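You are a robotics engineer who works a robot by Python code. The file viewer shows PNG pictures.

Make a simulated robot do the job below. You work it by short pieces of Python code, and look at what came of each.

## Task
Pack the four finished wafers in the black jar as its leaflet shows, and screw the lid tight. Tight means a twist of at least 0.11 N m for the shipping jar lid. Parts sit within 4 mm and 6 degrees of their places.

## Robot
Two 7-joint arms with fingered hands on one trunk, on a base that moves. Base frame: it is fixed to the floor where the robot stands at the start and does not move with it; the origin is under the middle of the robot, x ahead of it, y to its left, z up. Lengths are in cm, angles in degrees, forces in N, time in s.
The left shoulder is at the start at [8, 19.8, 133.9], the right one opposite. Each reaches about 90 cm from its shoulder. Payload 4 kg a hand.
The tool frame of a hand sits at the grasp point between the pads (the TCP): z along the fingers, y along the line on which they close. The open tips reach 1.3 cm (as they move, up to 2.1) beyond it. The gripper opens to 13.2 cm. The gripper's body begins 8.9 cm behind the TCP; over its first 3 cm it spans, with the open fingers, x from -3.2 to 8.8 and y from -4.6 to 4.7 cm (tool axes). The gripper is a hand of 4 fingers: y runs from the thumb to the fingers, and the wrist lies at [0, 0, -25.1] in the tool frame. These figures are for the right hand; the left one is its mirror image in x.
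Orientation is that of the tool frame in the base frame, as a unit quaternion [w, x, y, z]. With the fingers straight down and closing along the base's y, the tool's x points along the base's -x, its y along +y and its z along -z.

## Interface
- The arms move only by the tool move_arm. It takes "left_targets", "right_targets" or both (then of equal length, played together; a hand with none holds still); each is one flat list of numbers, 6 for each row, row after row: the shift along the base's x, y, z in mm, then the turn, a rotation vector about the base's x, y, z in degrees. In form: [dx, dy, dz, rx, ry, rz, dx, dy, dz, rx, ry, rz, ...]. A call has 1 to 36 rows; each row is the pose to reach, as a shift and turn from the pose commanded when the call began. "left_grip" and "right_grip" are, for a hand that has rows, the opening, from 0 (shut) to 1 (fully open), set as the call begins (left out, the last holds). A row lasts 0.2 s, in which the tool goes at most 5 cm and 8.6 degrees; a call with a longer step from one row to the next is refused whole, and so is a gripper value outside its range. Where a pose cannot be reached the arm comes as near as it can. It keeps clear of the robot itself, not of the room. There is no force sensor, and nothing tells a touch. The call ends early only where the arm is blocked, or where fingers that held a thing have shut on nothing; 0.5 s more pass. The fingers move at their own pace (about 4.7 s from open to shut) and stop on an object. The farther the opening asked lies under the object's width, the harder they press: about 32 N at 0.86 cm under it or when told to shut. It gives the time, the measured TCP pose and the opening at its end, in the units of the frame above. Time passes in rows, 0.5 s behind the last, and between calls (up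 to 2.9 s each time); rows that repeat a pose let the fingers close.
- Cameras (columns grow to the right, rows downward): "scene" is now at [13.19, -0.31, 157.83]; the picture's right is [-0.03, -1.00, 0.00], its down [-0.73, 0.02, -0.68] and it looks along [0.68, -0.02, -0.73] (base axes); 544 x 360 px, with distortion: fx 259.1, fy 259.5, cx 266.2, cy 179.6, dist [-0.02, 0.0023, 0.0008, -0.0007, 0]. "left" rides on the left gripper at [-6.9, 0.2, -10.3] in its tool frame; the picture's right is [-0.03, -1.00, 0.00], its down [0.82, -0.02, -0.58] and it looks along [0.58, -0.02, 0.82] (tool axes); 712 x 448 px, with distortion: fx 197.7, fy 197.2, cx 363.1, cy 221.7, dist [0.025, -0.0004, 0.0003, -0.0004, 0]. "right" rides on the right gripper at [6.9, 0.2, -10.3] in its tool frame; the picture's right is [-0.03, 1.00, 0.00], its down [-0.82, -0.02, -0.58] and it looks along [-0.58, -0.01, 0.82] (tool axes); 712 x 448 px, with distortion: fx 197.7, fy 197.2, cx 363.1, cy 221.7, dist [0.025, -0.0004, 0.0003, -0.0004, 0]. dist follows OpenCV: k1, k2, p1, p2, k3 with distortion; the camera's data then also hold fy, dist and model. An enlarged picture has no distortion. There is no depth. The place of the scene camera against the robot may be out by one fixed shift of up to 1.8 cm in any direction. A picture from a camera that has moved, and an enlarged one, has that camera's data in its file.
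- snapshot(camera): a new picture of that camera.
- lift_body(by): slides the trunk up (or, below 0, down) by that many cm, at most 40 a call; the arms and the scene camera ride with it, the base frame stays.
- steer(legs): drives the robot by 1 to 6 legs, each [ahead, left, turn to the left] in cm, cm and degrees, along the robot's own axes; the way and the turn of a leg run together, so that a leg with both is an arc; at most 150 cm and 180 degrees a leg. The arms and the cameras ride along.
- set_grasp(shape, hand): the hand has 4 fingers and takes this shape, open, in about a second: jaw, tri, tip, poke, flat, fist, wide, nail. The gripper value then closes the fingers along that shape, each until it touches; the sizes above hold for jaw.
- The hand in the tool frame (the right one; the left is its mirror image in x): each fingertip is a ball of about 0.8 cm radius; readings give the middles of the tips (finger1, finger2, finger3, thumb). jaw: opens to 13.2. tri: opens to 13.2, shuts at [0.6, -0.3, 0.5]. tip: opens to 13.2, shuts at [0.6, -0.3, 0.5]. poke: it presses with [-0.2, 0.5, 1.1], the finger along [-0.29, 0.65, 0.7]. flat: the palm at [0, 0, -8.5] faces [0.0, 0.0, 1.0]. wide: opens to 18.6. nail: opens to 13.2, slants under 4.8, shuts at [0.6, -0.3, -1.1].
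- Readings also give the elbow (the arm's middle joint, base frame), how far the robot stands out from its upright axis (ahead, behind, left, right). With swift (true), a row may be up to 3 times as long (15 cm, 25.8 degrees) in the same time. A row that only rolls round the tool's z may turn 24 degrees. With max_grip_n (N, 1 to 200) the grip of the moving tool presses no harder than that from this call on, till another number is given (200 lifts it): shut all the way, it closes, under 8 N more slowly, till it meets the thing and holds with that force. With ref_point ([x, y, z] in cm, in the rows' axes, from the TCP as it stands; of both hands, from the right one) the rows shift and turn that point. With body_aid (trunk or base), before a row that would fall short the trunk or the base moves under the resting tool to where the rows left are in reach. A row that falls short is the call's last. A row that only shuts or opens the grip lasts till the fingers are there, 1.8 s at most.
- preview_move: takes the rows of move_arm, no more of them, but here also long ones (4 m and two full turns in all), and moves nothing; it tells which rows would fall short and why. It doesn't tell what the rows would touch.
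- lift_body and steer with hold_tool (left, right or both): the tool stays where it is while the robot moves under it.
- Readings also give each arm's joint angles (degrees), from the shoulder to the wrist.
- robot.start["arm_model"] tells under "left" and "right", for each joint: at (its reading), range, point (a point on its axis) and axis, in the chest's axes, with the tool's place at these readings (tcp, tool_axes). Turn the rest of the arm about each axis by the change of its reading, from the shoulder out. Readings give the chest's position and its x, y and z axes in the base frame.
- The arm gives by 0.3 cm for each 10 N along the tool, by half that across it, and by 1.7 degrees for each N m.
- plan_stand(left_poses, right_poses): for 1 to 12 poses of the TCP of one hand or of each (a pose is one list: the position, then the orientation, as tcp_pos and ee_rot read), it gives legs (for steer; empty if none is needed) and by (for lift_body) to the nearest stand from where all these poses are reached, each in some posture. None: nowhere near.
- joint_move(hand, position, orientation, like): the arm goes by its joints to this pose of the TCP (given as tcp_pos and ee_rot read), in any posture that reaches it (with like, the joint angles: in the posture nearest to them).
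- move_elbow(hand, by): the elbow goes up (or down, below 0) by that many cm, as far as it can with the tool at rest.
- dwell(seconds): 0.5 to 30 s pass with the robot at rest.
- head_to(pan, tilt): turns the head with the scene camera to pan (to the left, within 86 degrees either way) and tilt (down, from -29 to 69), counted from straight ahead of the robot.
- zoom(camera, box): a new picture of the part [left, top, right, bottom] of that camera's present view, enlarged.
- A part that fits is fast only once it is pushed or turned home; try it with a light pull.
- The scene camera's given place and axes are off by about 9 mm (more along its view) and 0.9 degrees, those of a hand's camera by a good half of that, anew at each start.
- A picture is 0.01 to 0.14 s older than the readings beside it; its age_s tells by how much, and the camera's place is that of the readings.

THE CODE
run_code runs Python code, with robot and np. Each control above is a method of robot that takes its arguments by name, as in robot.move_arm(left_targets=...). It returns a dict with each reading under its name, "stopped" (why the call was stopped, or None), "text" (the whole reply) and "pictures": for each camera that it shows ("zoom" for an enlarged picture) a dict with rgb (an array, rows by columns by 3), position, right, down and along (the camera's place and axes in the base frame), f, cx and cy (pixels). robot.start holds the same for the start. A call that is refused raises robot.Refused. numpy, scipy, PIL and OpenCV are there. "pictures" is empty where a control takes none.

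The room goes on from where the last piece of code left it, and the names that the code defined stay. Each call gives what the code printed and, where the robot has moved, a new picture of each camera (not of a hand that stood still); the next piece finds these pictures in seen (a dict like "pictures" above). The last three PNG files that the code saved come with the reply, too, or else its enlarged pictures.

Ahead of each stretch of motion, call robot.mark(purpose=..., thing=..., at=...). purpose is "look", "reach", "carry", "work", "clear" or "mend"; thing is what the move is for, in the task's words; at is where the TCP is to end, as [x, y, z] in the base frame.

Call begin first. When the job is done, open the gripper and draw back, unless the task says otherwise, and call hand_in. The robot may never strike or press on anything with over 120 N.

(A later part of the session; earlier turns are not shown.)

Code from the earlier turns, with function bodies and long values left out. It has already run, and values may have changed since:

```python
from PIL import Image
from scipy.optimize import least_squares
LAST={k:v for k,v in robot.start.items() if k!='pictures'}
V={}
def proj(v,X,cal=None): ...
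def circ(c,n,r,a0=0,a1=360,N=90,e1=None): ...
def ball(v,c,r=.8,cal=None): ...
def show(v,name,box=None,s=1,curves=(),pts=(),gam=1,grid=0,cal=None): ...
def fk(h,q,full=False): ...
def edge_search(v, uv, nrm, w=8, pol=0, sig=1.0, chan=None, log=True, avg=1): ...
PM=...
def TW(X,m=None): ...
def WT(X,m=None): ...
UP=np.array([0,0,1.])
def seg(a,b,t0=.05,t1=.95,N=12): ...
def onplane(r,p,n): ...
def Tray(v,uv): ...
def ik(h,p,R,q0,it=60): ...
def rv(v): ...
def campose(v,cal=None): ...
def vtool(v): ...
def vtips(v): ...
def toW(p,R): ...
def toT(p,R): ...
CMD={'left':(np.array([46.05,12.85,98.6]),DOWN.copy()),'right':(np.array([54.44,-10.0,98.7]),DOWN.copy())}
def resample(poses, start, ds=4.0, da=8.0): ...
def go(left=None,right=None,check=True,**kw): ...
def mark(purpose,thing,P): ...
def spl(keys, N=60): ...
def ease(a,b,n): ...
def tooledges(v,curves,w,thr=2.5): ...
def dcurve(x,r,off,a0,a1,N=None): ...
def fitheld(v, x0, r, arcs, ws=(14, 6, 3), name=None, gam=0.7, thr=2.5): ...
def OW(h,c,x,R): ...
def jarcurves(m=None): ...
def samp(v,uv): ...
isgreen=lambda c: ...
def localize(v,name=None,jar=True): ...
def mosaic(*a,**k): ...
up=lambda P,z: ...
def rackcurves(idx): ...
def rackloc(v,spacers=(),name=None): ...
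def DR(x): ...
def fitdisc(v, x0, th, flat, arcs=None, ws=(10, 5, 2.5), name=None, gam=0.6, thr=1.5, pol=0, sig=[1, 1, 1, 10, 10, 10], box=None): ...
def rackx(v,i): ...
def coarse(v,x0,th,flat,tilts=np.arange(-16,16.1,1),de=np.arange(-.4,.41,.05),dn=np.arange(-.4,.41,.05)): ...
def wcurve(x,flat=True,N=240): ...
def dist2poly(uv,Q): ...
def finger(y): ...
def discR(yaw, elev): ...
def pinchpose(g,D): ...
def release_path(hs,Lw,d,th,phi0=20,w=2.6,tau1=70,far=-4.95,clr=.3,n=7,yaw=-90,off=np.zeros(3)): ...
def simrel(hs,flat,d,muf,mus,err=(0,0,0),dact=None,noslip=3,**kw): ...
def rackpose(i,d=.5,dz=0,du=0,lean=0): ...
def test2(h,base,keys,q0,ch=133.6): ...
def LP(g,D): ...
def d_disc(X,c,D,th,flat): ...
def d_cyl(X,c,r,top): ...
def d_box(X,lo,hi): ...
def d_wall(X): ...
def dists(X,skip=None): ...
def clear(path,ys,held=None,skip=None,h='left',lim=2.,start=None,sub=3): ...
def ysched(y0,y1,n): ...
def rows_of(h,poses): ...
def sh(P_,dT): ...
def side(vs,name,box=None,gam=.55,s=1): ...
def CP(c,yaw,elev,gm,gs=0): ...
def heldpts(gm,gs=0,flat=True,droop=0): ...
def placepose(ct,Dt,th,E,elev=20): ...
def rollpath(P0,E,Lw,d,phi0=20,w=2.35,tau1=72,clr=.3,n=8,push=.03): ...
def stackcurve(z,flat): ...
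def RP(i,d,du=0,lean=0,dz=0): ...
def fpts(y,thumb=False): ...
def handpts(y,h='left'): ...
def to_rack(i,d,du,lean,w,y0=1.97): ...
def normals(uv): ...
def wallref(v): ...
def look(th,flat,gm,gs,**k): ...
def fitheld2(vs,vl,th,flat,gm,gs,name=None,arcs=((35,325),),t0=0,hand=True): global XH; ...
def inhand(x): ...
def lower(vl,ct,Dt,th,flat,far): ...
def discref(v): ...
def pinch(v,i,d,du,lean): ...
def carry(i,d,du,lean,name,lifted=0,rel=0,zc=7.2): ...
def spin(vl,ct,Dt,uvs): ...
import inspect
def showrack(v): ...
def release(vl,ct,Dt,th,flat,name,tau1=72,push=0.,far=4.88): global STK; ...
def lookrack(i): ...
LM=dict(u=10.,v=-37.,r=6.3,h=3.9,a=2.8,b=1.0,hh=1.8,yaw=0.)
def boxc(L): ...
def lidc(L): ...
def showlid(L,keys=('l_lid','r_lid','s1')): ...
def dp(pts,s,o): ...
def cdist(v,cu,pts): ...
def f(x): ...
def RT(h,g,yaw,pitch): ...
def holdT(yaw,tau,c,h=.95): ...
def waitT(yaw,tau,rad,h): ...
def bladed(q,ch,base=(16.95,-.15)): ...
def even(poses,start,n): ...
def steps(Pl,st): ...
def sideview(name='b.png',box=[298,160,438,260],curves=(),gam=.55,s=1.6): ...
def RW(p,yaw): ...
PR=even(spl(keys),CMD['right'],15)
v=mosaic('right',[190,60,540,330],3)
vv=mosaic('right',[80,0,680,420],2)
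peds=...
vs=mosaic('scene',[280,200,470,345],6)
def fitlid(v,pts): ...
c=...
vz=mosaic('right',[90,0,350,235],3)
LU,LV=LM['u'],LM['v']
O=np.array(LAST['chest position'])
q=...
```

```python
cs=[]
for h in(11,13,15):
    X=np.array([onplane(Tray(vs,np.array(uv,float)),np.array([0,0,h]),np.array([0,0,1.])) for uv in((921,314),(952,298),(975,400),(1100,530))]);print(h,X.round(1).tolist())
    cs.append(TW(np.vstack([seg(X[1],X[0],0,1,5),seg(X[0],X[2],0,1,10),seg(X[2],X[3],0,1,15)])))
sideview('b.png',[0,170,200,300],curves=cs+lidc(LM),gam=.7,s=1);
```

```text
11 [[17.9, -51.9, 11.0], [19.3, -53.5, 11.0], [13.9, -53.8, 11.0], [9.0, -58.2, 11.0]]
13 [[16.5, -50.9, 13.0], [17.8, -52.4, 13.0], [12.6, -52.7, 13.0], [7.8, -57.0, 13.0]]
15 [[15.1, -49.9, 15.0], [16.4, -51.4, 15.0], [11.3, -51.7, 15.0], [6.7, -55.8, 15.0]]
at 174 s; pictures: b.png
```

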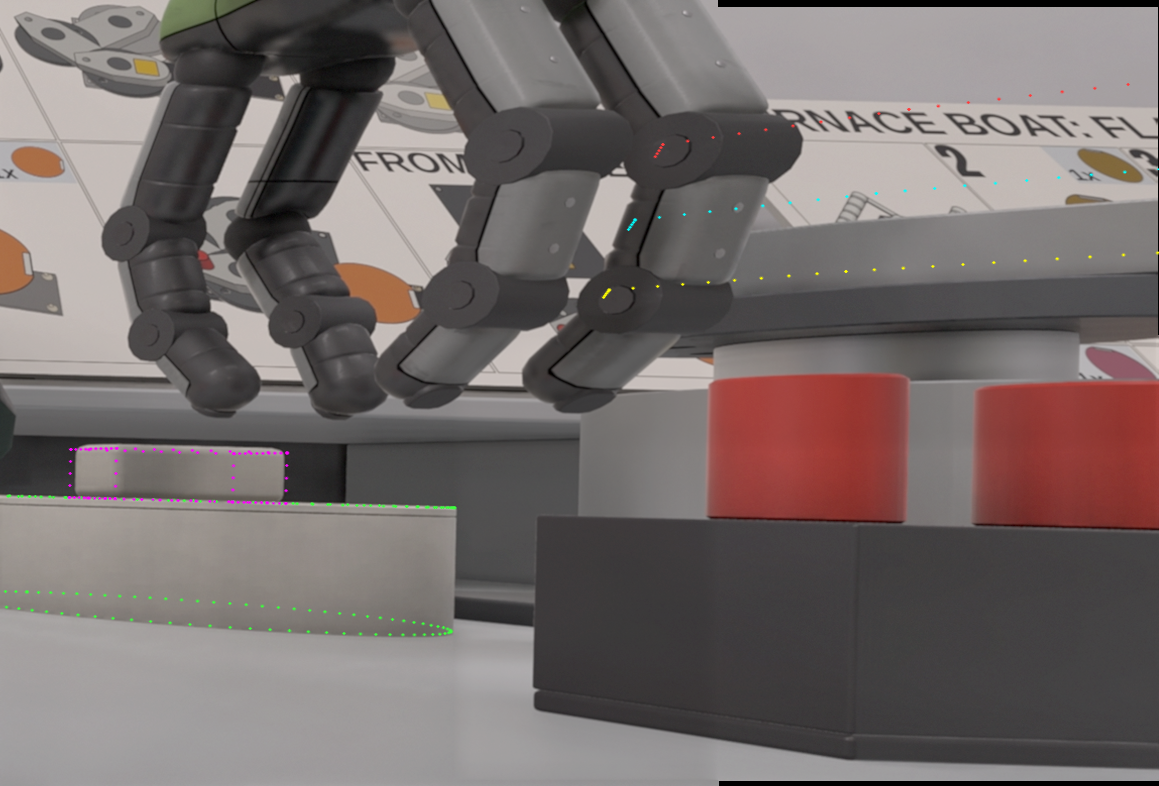

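```python
LM.update(u=18.17,v=-38.33,hh=1.7);LU,LV=LM['u'],LM['v']
mark('reach','lid',RW([LU,LV,5.25],90))
PR=ease(CMD['right'],RW([LU,LV,7.6],90),5)
go(right=PR)
print(bladed(LAST['right_joint angles'],LAST['chest position'][2]))
v=mosaic('right',[230,30,500,260],3);v['adj']=np.zeros(6)
show(v,'a.png',s=1.4,gam=.9,curves=lidc(LM)+[np.vstack([ball(v,c) for c in vtips(v)])]);
```

```text
right t 175.2 tcpT [ 18.05 -38.25   7.57] err [-0.12  0.08 -0.03] [-0.16 -0.03 -0.2 ] w 3.73 q [24.4, -8.5, 69.7, 34.9, 139.9, 118.5, -43.1] chest [16.8, -0.11, 139.63] 
   tips [[1.78, 2.61, 0.51], [-1.82, 2.53, 0.52], [-1.81, -2.58, 0.54], [1.75, -2.6, 0.5]]
["right joints allow a turn about the tool's z of: [230.0, -130.0]"]
(np.float64(10.3), array([ -2., -37.,  31.]))
at 175 s; pictures: scene, right, a.png
```

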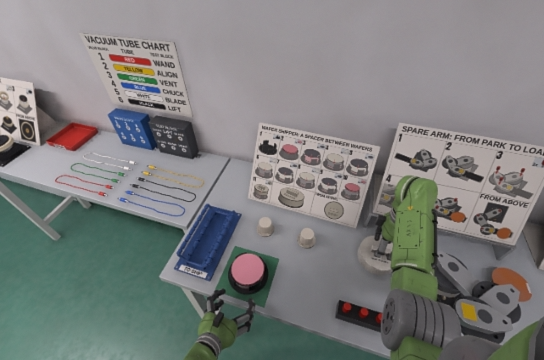

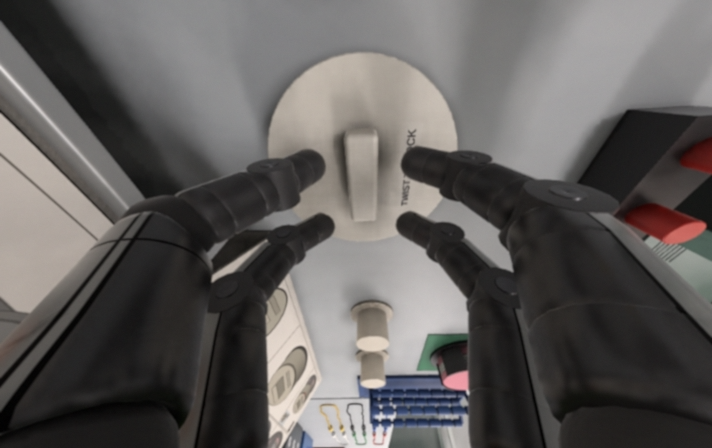

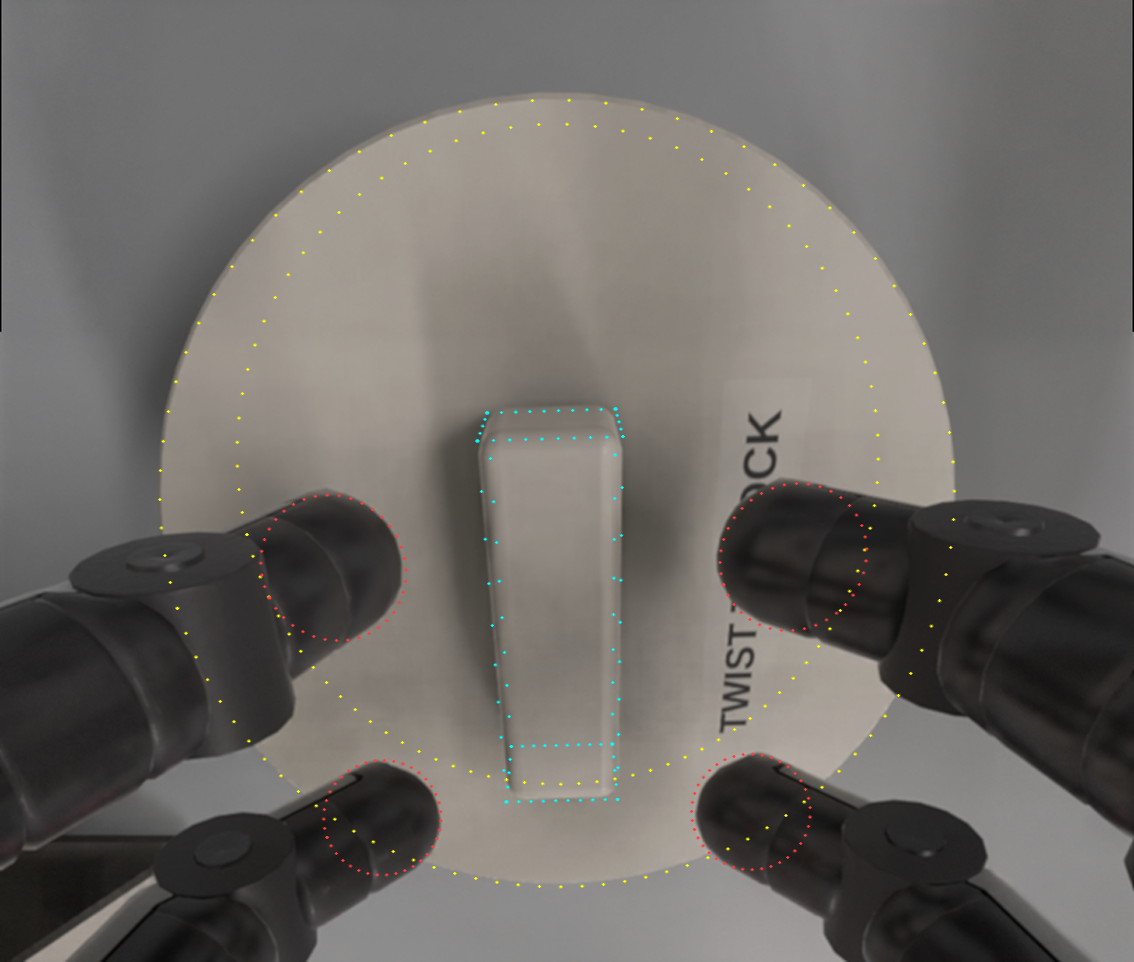

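```python
LM.update(v=-38.38);LV=LM['v'];CMD['right']=vtool(v);Pg=RW([LU,LV,5.25],90)
go(right=[up(Pg,z) for z in(1.5,.5,0)])
go(right=[Pg]*4,right_grip=.9/13.2,max_grip_n=200)
v=mosaic('right',[230,50,500,290],3);v['adj']=np.zeros(6)
show(v,'a.png',s=1.4,gam=.9,curves=lidc(LM)+[np.vstack([ball(v,c) for c in vtips(v)])]);V['lid0']=v
p,R=vtool(v);print(WT(p))
```

```text
right t 176.9 tcpT [ 18.24 -38.31   5.2 ] err [ 0.07  0.07 -0.05] [-0.13 -0.19 -0.2 ] w 3.73 q [24.4, -7.1, 65.4, 35.1, 142.2, 114.4, -40.8] chest [16.83, -0.13, 139.63] 
   tips [[1.78, 2.61, 0.51], [-1.82, 2.53, 0.52], [-1.81, -2.58, 0.54], [1.75, -2.6, 0.5]]
["right joints allow a turn about the tool's z of: [220.0, -130.0]"]
right t 178.5 tcpT [ 18.24 -38.31   5.18] err [ 0.07  0.07 -0.07] [-0.16 -0.03 -0.2 ] w 1.61 q [24.3, -7.0, 65.4, 35.1, 142.2, 114.3, -40.8] chest [16.83, -0.13, 139.63] 
   tips [[1.78, 1.34, 0.37], [-1.76, 1.26, 0.41], [-1.79, -1.36, 0.37], [1.82, -1.4, 0.35]]
["right joints allow a turn about the tool's z of: [220.0, -130.0]"]
[ 18.142 -38.333   5.176]
at 179 s; pictures: scene, right, a.png
```

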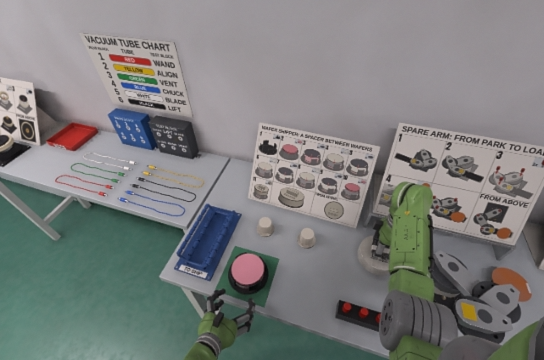

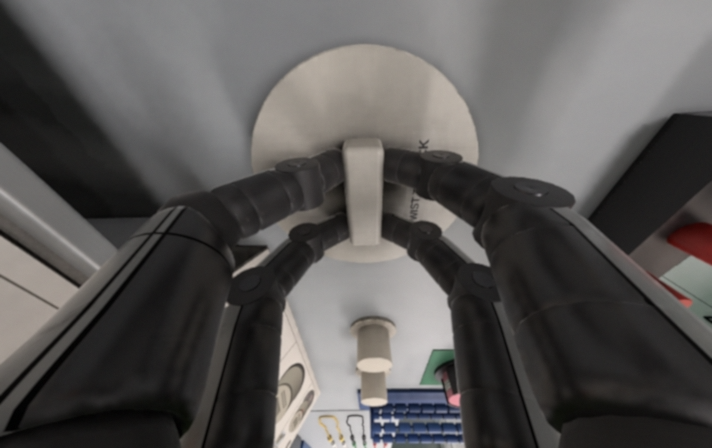

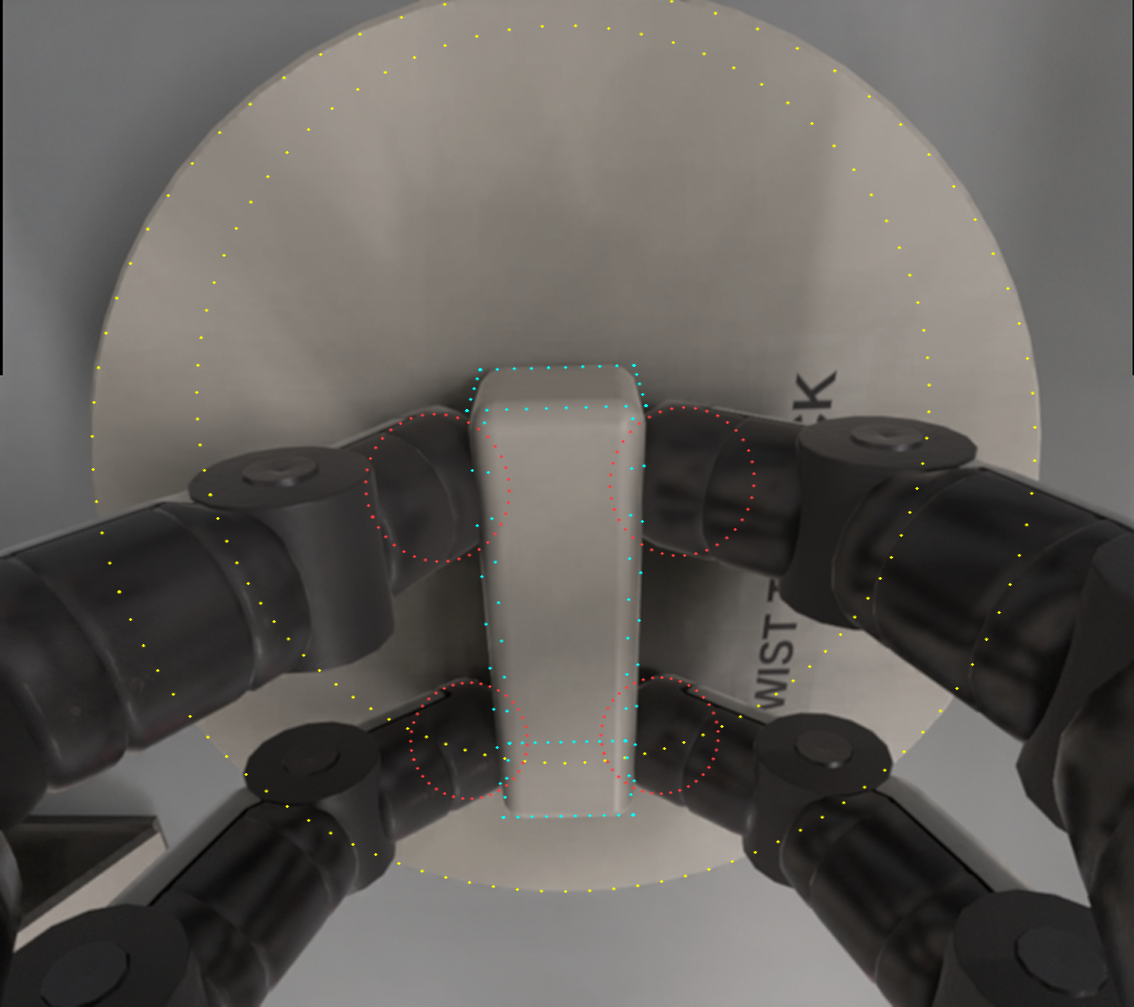

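```python
Y0=260
first=[up(CMD['right'],.5)]
keys=[first[0],RW([LU-.3,LV+.7,8],101),RW([14.5,-32,11],128),RW([7.5,-18,12],182),RW([1.6,-4.2,11.4],236),RW([0,0,10.2],Y0)]
PR=resample(spl(keys),first[0],3,8.2);PR=first+PR[:-1]+ease(PR[-2],PR[-1],2);print(len(PR),steps(PR,CMD['right']))
lidpts=np.vstack([circ([0,0,z],UP,6.1,0,360,48) for z in(1.5,5.2)])
_d=dists
def dists(X,skip=None):
    D=_d(X,skip);D.pop('lid');D['foam2']=d_cyl(X,(17.5,-15),2.3,4.45);D['spare']=d_box(X,[5,-70,0],[24,-49.5,12.5]);return D
clear(PR,1.4,lidpts,h='right',lim=5)
mark('carry','lid',RW([0,0,6.2],Y0))
go(right=PR)
vside=sideview('b.png',[288,160,448,300],s=1.2)
v=mosaic('right',[200,20,540,320],3);localize(v);p,R=vtool(v)
show(v,'a.png',s=1.1,gam=.7,curves=[p+circ([0.03,0,1.51],UP,6.1,0,360,90)@R.T]+jarcurves()[:1]);
```

```text
23 (np.float64(2.51), 8.1)
clearance [((0.12, 0), ('held', 'table')), ((1.03, 22), ('held', 'wall')), ((1.38, 21), ('held', 'stack')), ((2.69, 0), ('held', 'leaflet')), ((3.05, 11), ('held', 'foam2')), ((3.37, 0), ('hand', 'spare')), ((4.0, 0), ('hand', 'table')), ((4.24, 22), ('held', 'flange')), ((4.98, 22), ('hand', 'stack'))]
right t 184.1 tcpT [ 0.05  0.13 10.39] err [0.05 0.13 0.19] [0.06 0.25 0.17] w 1.61 q [-32.1, -10.3, 78.4, 29.6, 138.7, 120.9, -158.4] chest [16.78, 0.14, 139.54] 
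   tips [[1.78, 1.34, 0.37], [-1.75, 1.42, 0.38], [-1.79, -1.36, 0.37], [1.82, -1.4, 0.35]]
["right joints allow a turn about the tool's z of: [360.0, -20.0]"]
loc n [12, 32, 10, 0, 0] med 0.02 adj [ 0.06  0.   -0.08 -0.   -0.01 -0.03] jar [0.   0.01] err vs cmd [0.05 0.12 0.08] [0.03 0.21 0.16]
at 184 s; pictures: scene, right, b.png, a.png
```

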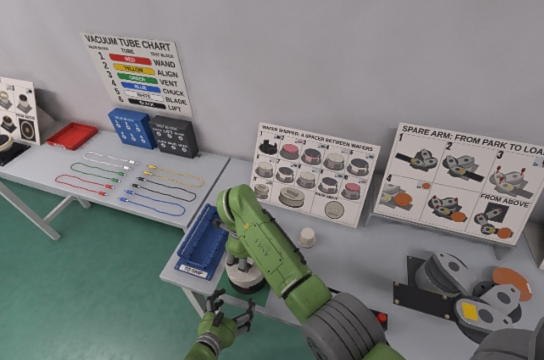

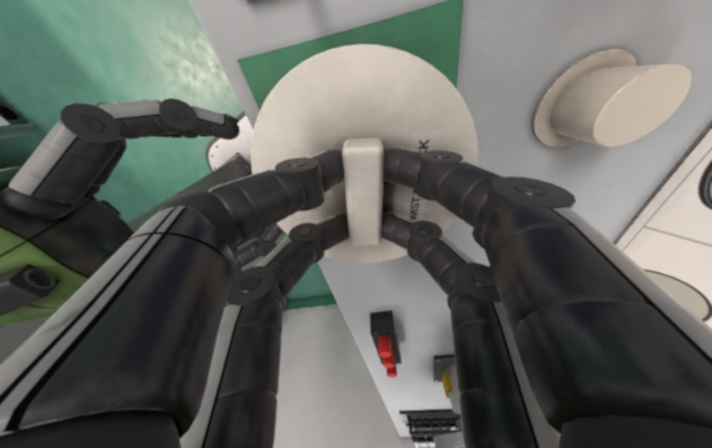

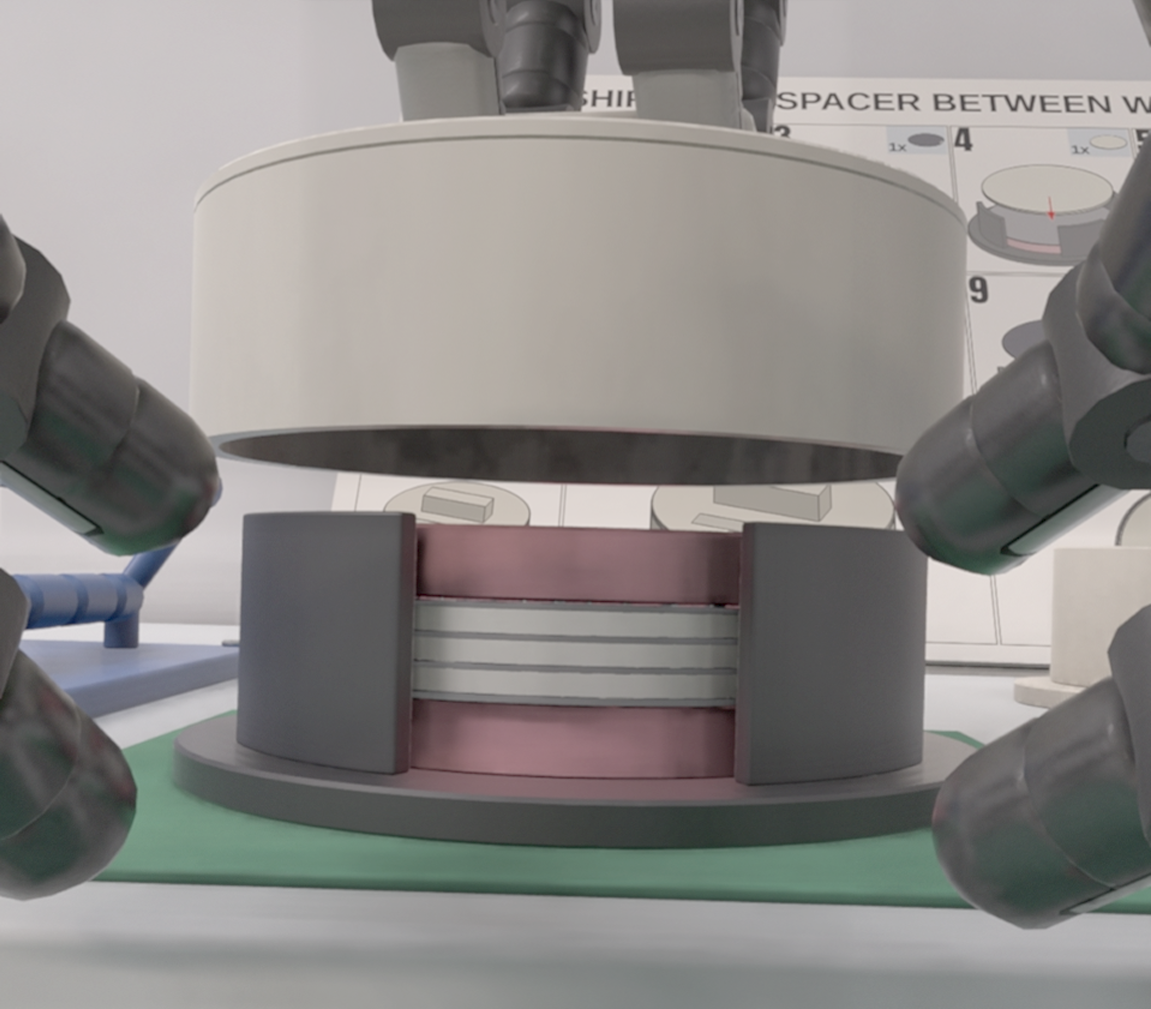

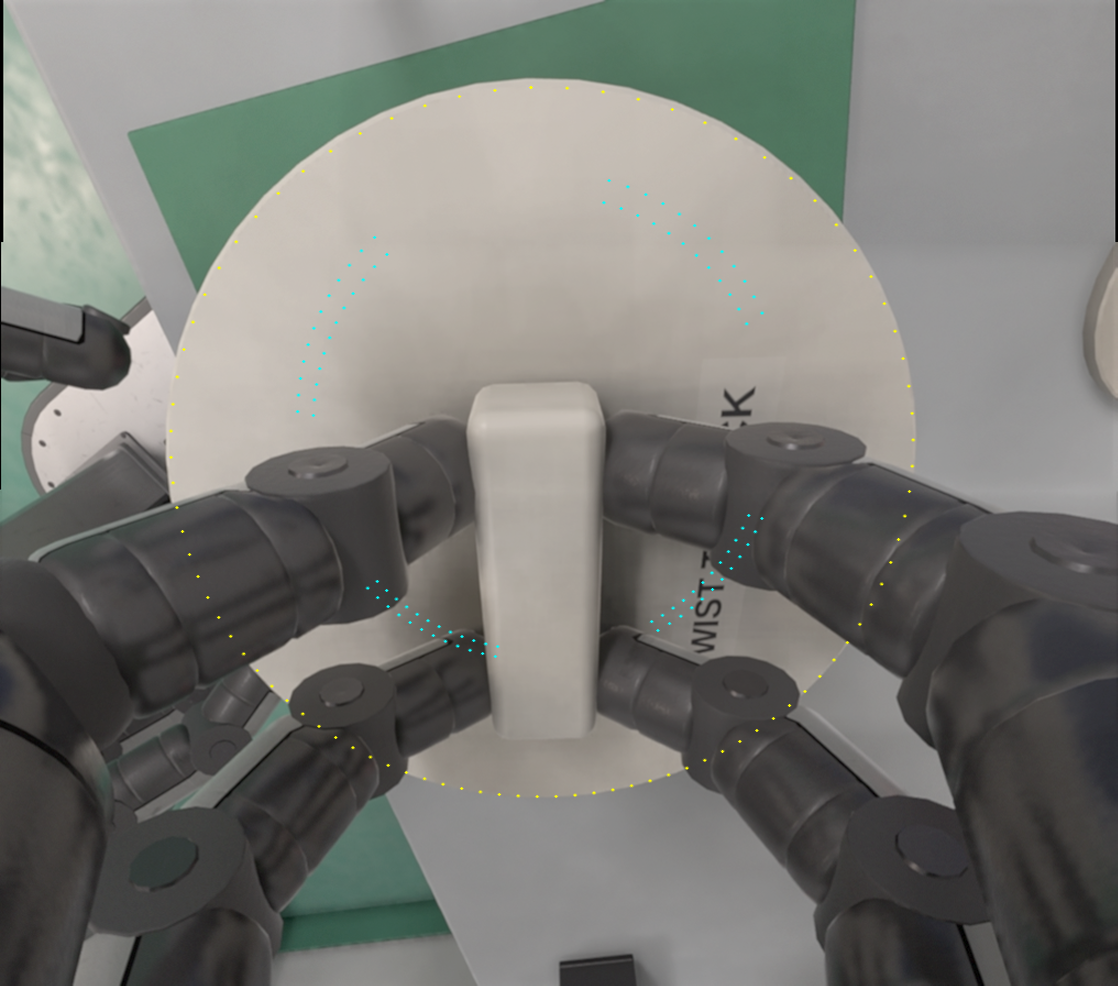

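```python
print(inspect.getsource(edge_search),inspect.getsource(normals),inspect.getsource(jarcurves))
def silh(v,c,r,h0,h1,n=12):
    o=WT(campose(v)[0]);d=o[:2]-c[:2];a0=np.arctan2(d[1],d[0]);da=np.arccos(r/np.linalg.norm(d));out=[]
    for s_ in(-1,1): e=c[:2]+r*np.array([np.cos(a0+s_*da),np.sin(a0+s_*da)]);out.append(seg([*e,h0],[*e,h1],0,1,n))
    return out
def arc(c,r,h,a0,a1,n=40): a=np.radians(np.linspace(a0,a1,n));return np.c_[c[0]+r*np.cos(a),c[1]+r*np.sin(a),np.full(n,h)]
def fitcurves(v,fn,x0,sig,ws=(10,4),thr=1.2,setadj=False):
    x=np.array(x0,float)
    def P_(x):
        if setadj: v['adj']=x[:6]
        return [proj(v,TW(c)) for c,_ in fn(x)]
    for w in ws:
        E=[]
        for uv,(c,kw) in zip(P_(x),fn(x)): n=normals(uv);e,m=edge_search(v,uv,n,w);E.append((e,n,m>thr))
        f=lambda y:np.concatenate([np.sum((uv-e)*n,1)[ok] for uv,(e,n,ok) in zip(P_(y),E)]+[(y-x0)/sig])
        s=least_squares(f,x,loss='cauchy',f_scale=max(.7,w/5),x_scale=.1);x=s.x;f(x)
    return x,np.median(np.abs(s.fun)),np.vstack([e[ok] for e,n,ok in E])
def jarside(x):
    al=PM['al'];z=np.zeros(2);cs=[arc(z,5.52,4.1,135-al+8,135+al-2,15),arc(z,5.52,4.1,225-al+2,225+al-14,15),arc(z,6.38,x[6],115,225,50)]
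    for a in(135-al,225+al): e=arc(z,5.52,0,a,a,1)[0,:2];cs.append(seg([*e,1.3],[*e,3.2],0,1,12))
    cs.append(silh(vside,z,6.38,.3,.6,5)[0]);return [(c,None) for c in cs]
xa,med,pts=fitcurves(vside,jarside,np.r_[np.zeros(6),.2],np.array([.1,.1,.1,.1,.1,.1,.1]),setadj=True);print(xa.round(2),med);SADJ=xa[:6].copy();HM=xa[6]
def lidside(x):
    z=np.zeros(2);r=x[5];cs=[arc(z,r,0,125,228,50),arc(z,r,x[6],120,240,50)]+[c-[x[0],x[1],0] for c in silh(vside,x[:2],r,1.3,3.2)];Rm=rv([x[3],x[4],0])
    return [(c@Rm.T+x[:3],None) for c in cs]
xl_,med,p2=fitcurves(vside,lidside,[0.03,.12,5.1,0,0,6.11,3.67],np.array([.3,1,1,2,1,.01,.1]));print(xl_.round(2),med)
Image.fromarray(show(vside,None,s=1.2,gam=.55,curves=[TW(np.vstack([c for c,_ in jarside(xa)])),TW(np.vstack([c for c,_ in lidside(xl_)])),TW(arc(xl_[:2],5.72,xl_[2],0,360,90))])[::-1,::-1]).save('b.png')
vs=mosaic('scene',[207,232,297,312],6);localize(vs);show(vs,'a.png',s=2,gam=.6,curves=[p+np.vstack([circ([0.03,0,z],UP,6.1,0,360,90) for z in(1.51,5.18)])@R.T,TW(arc([0,0],6.38,.2,100,260))])
print('lid bottom by right cam',WT(p+R@[.03,0,5.18]).round(2))
```

```text
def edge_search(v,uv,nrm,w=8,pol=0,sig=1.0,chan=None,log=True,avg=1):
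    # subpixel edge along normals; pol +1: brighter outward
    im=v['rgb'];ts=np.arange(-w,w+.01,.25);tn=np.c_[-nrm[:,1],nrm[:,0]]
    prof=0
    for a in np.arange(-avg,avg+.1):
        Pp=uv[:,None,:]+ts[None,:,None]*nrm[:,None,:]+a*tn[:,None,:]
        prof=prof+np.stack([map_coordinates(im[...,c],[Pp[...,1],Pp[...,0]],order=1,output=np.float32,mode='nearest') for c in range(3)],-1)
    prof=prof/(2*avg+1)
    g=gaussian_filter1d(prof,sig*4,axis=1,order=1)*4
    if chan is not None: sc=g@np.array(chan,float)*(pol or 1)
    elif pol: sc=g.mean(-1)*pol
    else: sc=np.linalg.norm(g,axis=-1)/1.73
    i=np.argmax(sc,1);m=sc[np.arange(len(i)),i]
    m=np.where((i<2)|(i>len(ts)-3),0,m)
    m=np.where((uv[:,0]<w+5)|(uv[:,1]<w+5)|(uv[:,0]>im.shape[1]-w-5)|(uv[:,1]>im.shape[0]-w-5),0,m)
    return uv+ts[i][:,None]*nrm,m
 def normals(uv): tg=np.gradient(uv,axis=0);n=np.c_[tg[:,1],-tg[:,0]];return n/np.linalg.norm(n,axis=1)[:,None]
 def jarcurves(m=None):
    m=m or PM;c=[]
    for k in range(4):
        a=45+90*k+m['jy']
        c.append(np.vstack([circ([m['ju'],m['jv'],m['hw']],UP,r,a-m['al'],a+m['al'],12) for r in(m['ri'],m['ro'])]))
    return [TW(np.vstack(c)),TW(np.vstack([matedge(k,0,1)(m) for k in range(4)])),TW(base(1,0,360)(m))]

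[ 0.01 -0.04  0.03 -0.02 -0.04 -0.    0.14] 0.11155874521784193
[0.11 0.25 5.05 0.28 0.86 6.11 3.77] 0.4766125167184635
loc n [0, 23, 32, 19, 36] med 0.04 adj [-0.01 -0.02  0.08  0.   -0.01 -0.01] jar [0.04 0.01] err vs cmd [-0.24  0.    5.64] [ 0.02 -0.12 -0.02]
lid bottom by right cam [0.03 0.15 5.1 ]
at 184 s; pictures: b.png, a.png
```

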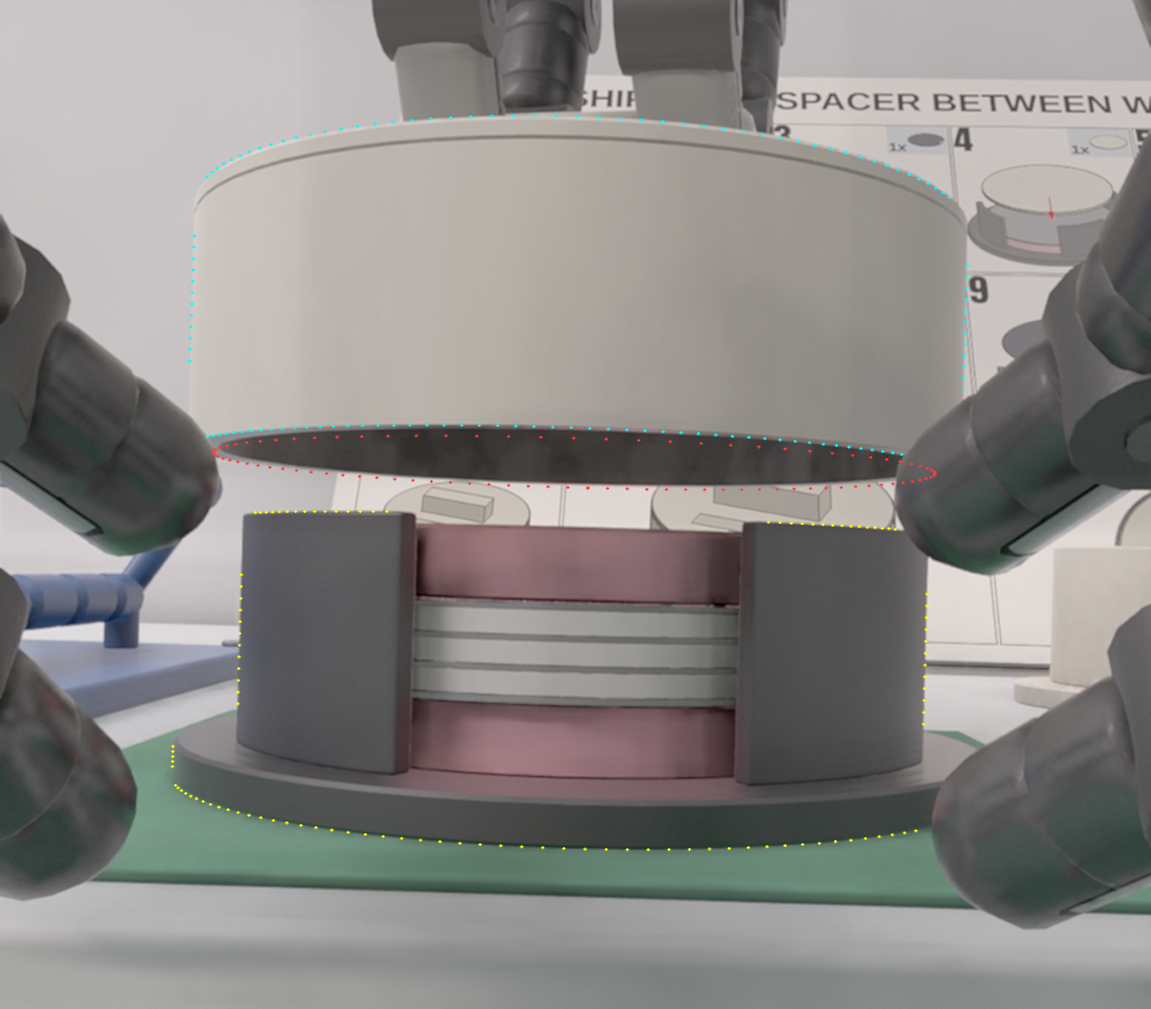

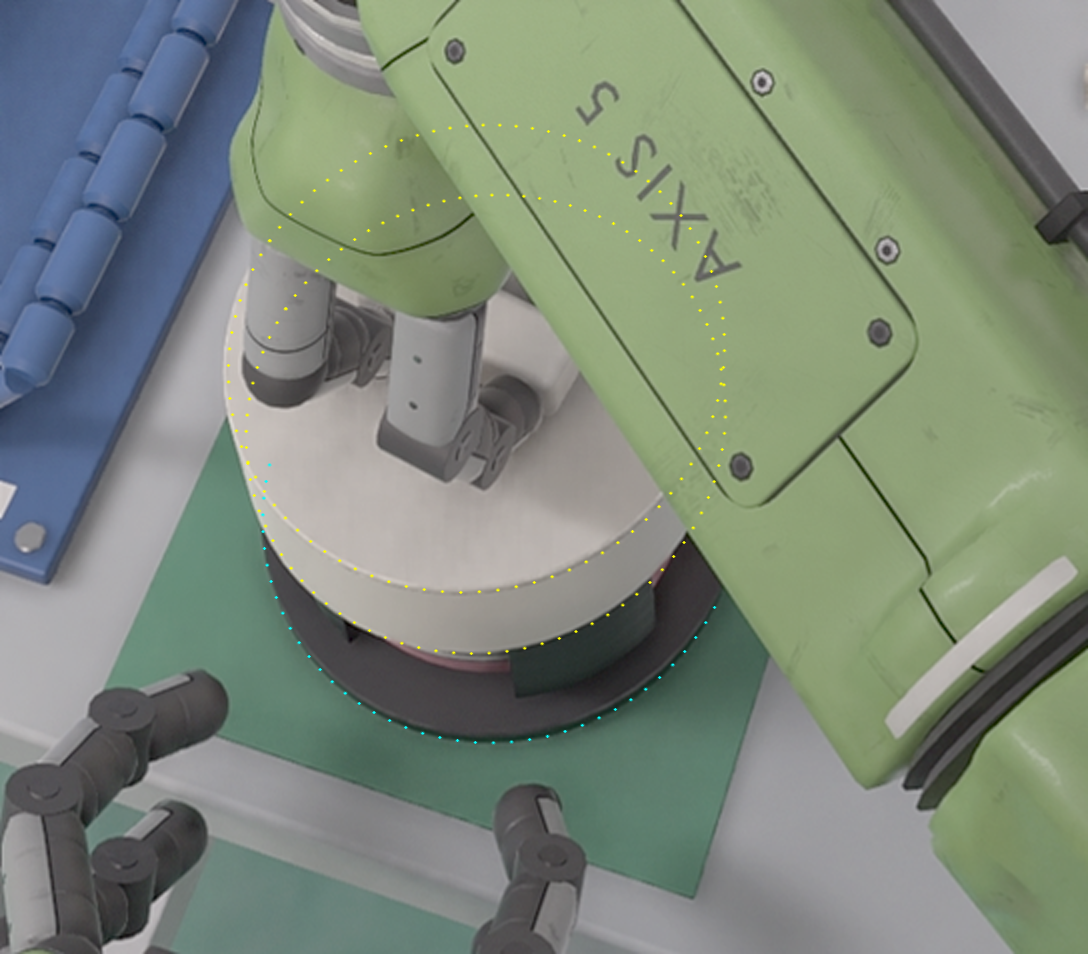

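```python
def shT(P_,d,w=(0,0,0),ref=5.18):
    pT,RT_=toT(*P_);c=pT+RT_@[0,0,ref];Rn=rv(w)@RT_;return toW(c+np.array(d,float)-Rn@[0,0,ref],Rn)
def lidfit(x0,name='b.png',box=[288,160,448,300],sig=[.1,1,1,2,.3,.01,.03]):
    global vside
    vside=mosaic('left',box,6);vside['adj']=SADJ.copy()
    x_,med,_=fitcurves(vside,lidside,np.r_[x0,0,0,6.11,3.74],np.array(sig));print('lid',x_.round(3),'med',round(med,2))
    if name: Image.fromarray(show(vside,None,s=1.2,gam=.55,curves=[TW(jarside(xa)[2][0]),TW(np.vstack([c for c,_ in lidside(x_)]))])[::-1,::-1]).save(name)
    return x_
def rlook():
    v=mosaic('right',[200,20,540,320],3);localize(v);p,R=vtool(v)
    show(v,'a.png',s=1.1,gam=.7,curves=[p+circ([0.05,0,1.48],UP,6.11,0,360,90)@R.T,TW(arc([0,0],6.38,.76,0,360,90))]);print('lid bottom by right cam',WT(p+R@[.05,0,5.18]).round(2));return v
C0=CMD['right']
go(right=[shT(C0,[-.04*t,-.23*t,z],np.array([-.2,-.2,0])*t) for t,z in((.8,-.25),(1,-.65),(1,-1.0),(1,-1.25))])
xl_=lidfit([0,0,3.87]);v=rlook()
```

```text
right t 185.2 tcpT [-0.08 -0.16  9.02] err [-0.02  0.05  0.07] [-0.37  0.23  0.17] w 1.61 q [-32.3, -10.7, 76.8, 30.1, 139.3, 119.2, -157.2] chest [16.77, 0.15, 139.53] 
   tips [[1.78, 1.34, 0.37], [-1.75, 1.42, 0.38], [-1.79, -1.36, 0.37], [1.82, -1.4, 0.35]]
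["right joints allow a turn about the tool's z of: [350.0, -20.0]"]
lid [ 0.006 -0.117  3.847 -0.485  0.915  6.109  3.758] med 0.47
loc n [13, 22, 12, 0, 0] med 0.01 adj [ 0.07 -0.11  0.17 -0.02 -0.01  0.02] jar [0.   0.01] err vs cmd [-0.01  0.01  0.23] [-0.35  0.21  0.12]
lid bottom by right cam [-0.06 -0.2   4.  ]
at 185 s; pictures: scene, right, b.png, a.png
```

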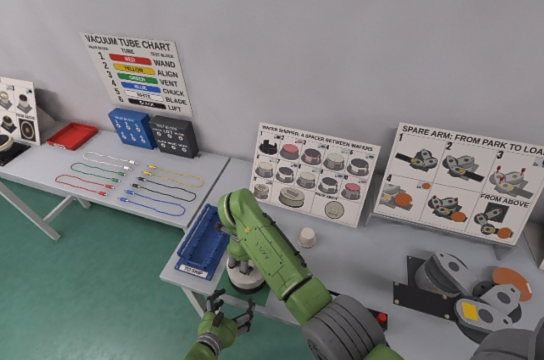

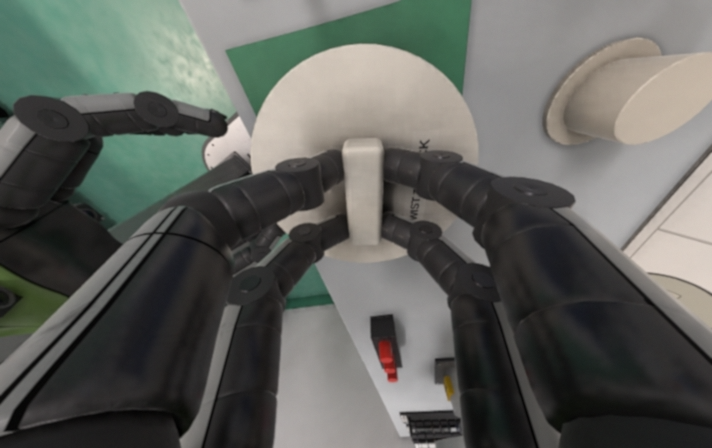

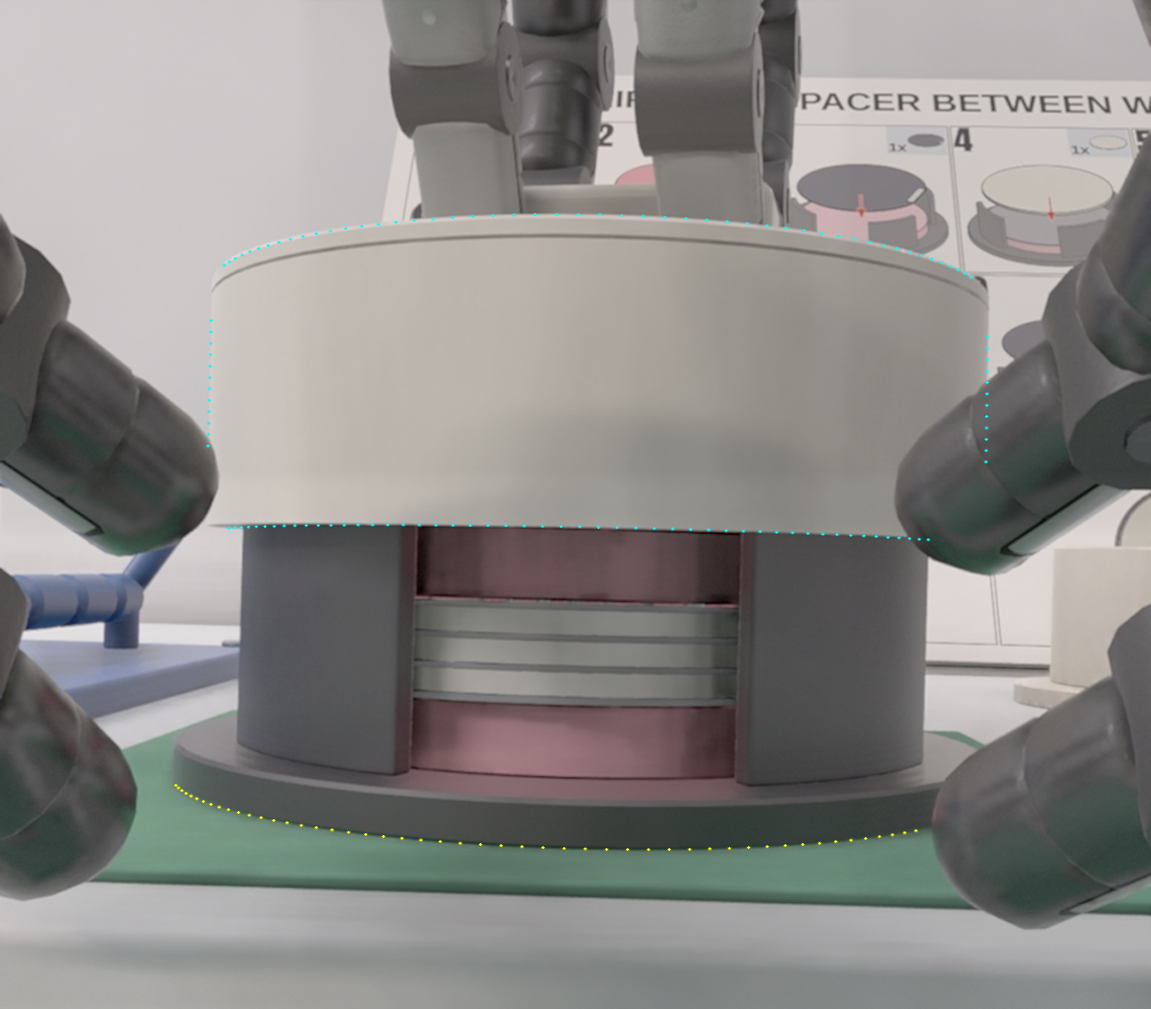

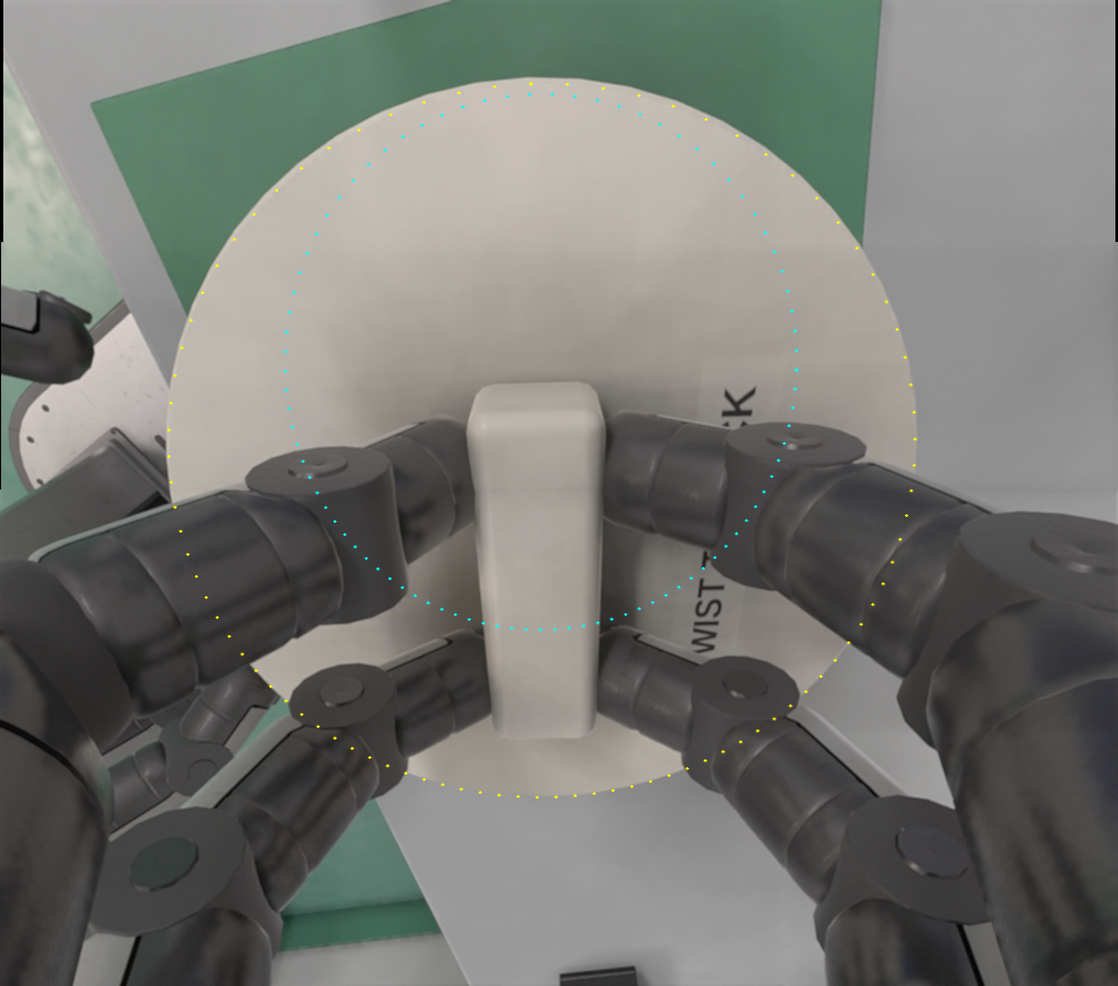

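```python
def inhand(x0=np.zeros(6),name='a.png'):
    v=mosaic('right',[240,30,490,280],3);v['adj']=np.zeros(6);p,R=vtool(v)
    def fn(x):
        z=np.zeros(2);cs=[seg([2.1,s_*.88,-.05],[-2.3,s_*.88,-.05],0,1,30) for s_ in(-1,1)]+[arc(z,6.11,1.48,-78,78,50),arc(z,6.11,1.48,155,205,20),seg([-2.72,-.6,-.12],[-2.72,.6,-.12],0,1,8),seg([2.8,-.6,1.45],[2.8,.6,1.45],0,1,8)]
        return [(WT(p+(c@rv(x[3:6]).T+x[:3])@R.T),None) for c in cs]
    x_,med,pts=fitcurves(v,fn,x0,np.array([1,1,1,3,3,20.]),ws=(16,7,3),thr=1.5)
    print('inhand',(x_-IH0).round(2),'med',round(med,2))
    if name: show(v,name,s=1.2,gam=.8,curves=[TW(np.vstack([c for c,_ in fn(x_)]))])
    return x_
IH0=np.zeros(6);IH0=inhand()
C0=CMD['right']
go(right=[shT(C0,[.02*t,.09*t,z],np.array([.25,-.2,0])*t) for t,z in((.7,-.3),(1,-.9),(1,-1.55),(1,-2.05),(1,-2.35))])
xl_=lidfit([0,0,1.55]);ih=inhand(IH0)
```

```text
inhand [ 0.09 -0.03 -0.04 -0.37  0.29  0.36] med 0.37
right t 186.5 tcpT [-0.11 -0.13  6.69] err [-0.06  0.01  0.09] [-0.11  0.15  0.07] w 1.61 q [-32.1, -10.4, 73.0, 31.2, 141.9, 114.7, -154.8] chest [16.77, 0.14, 139.53] 
   tips [[1.78, 1.34, 0.37], [-1.75, 1.42, 0.38], [-1.79, -1.36, 0.37], [1.82, -1.4, 0.35]]
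["right joints allow a turn about the tool's z of: [340.0, -20.0]"]
lid [ 0.203 -0.101  1.498 -0.071  0.041  6.108  3.771] med 0.19
inhand [-0.    0.01  0.    0.36 -0.13 -0.09] med 0.35
at 187 s; pictures: scene, right, b.png, a.png
```

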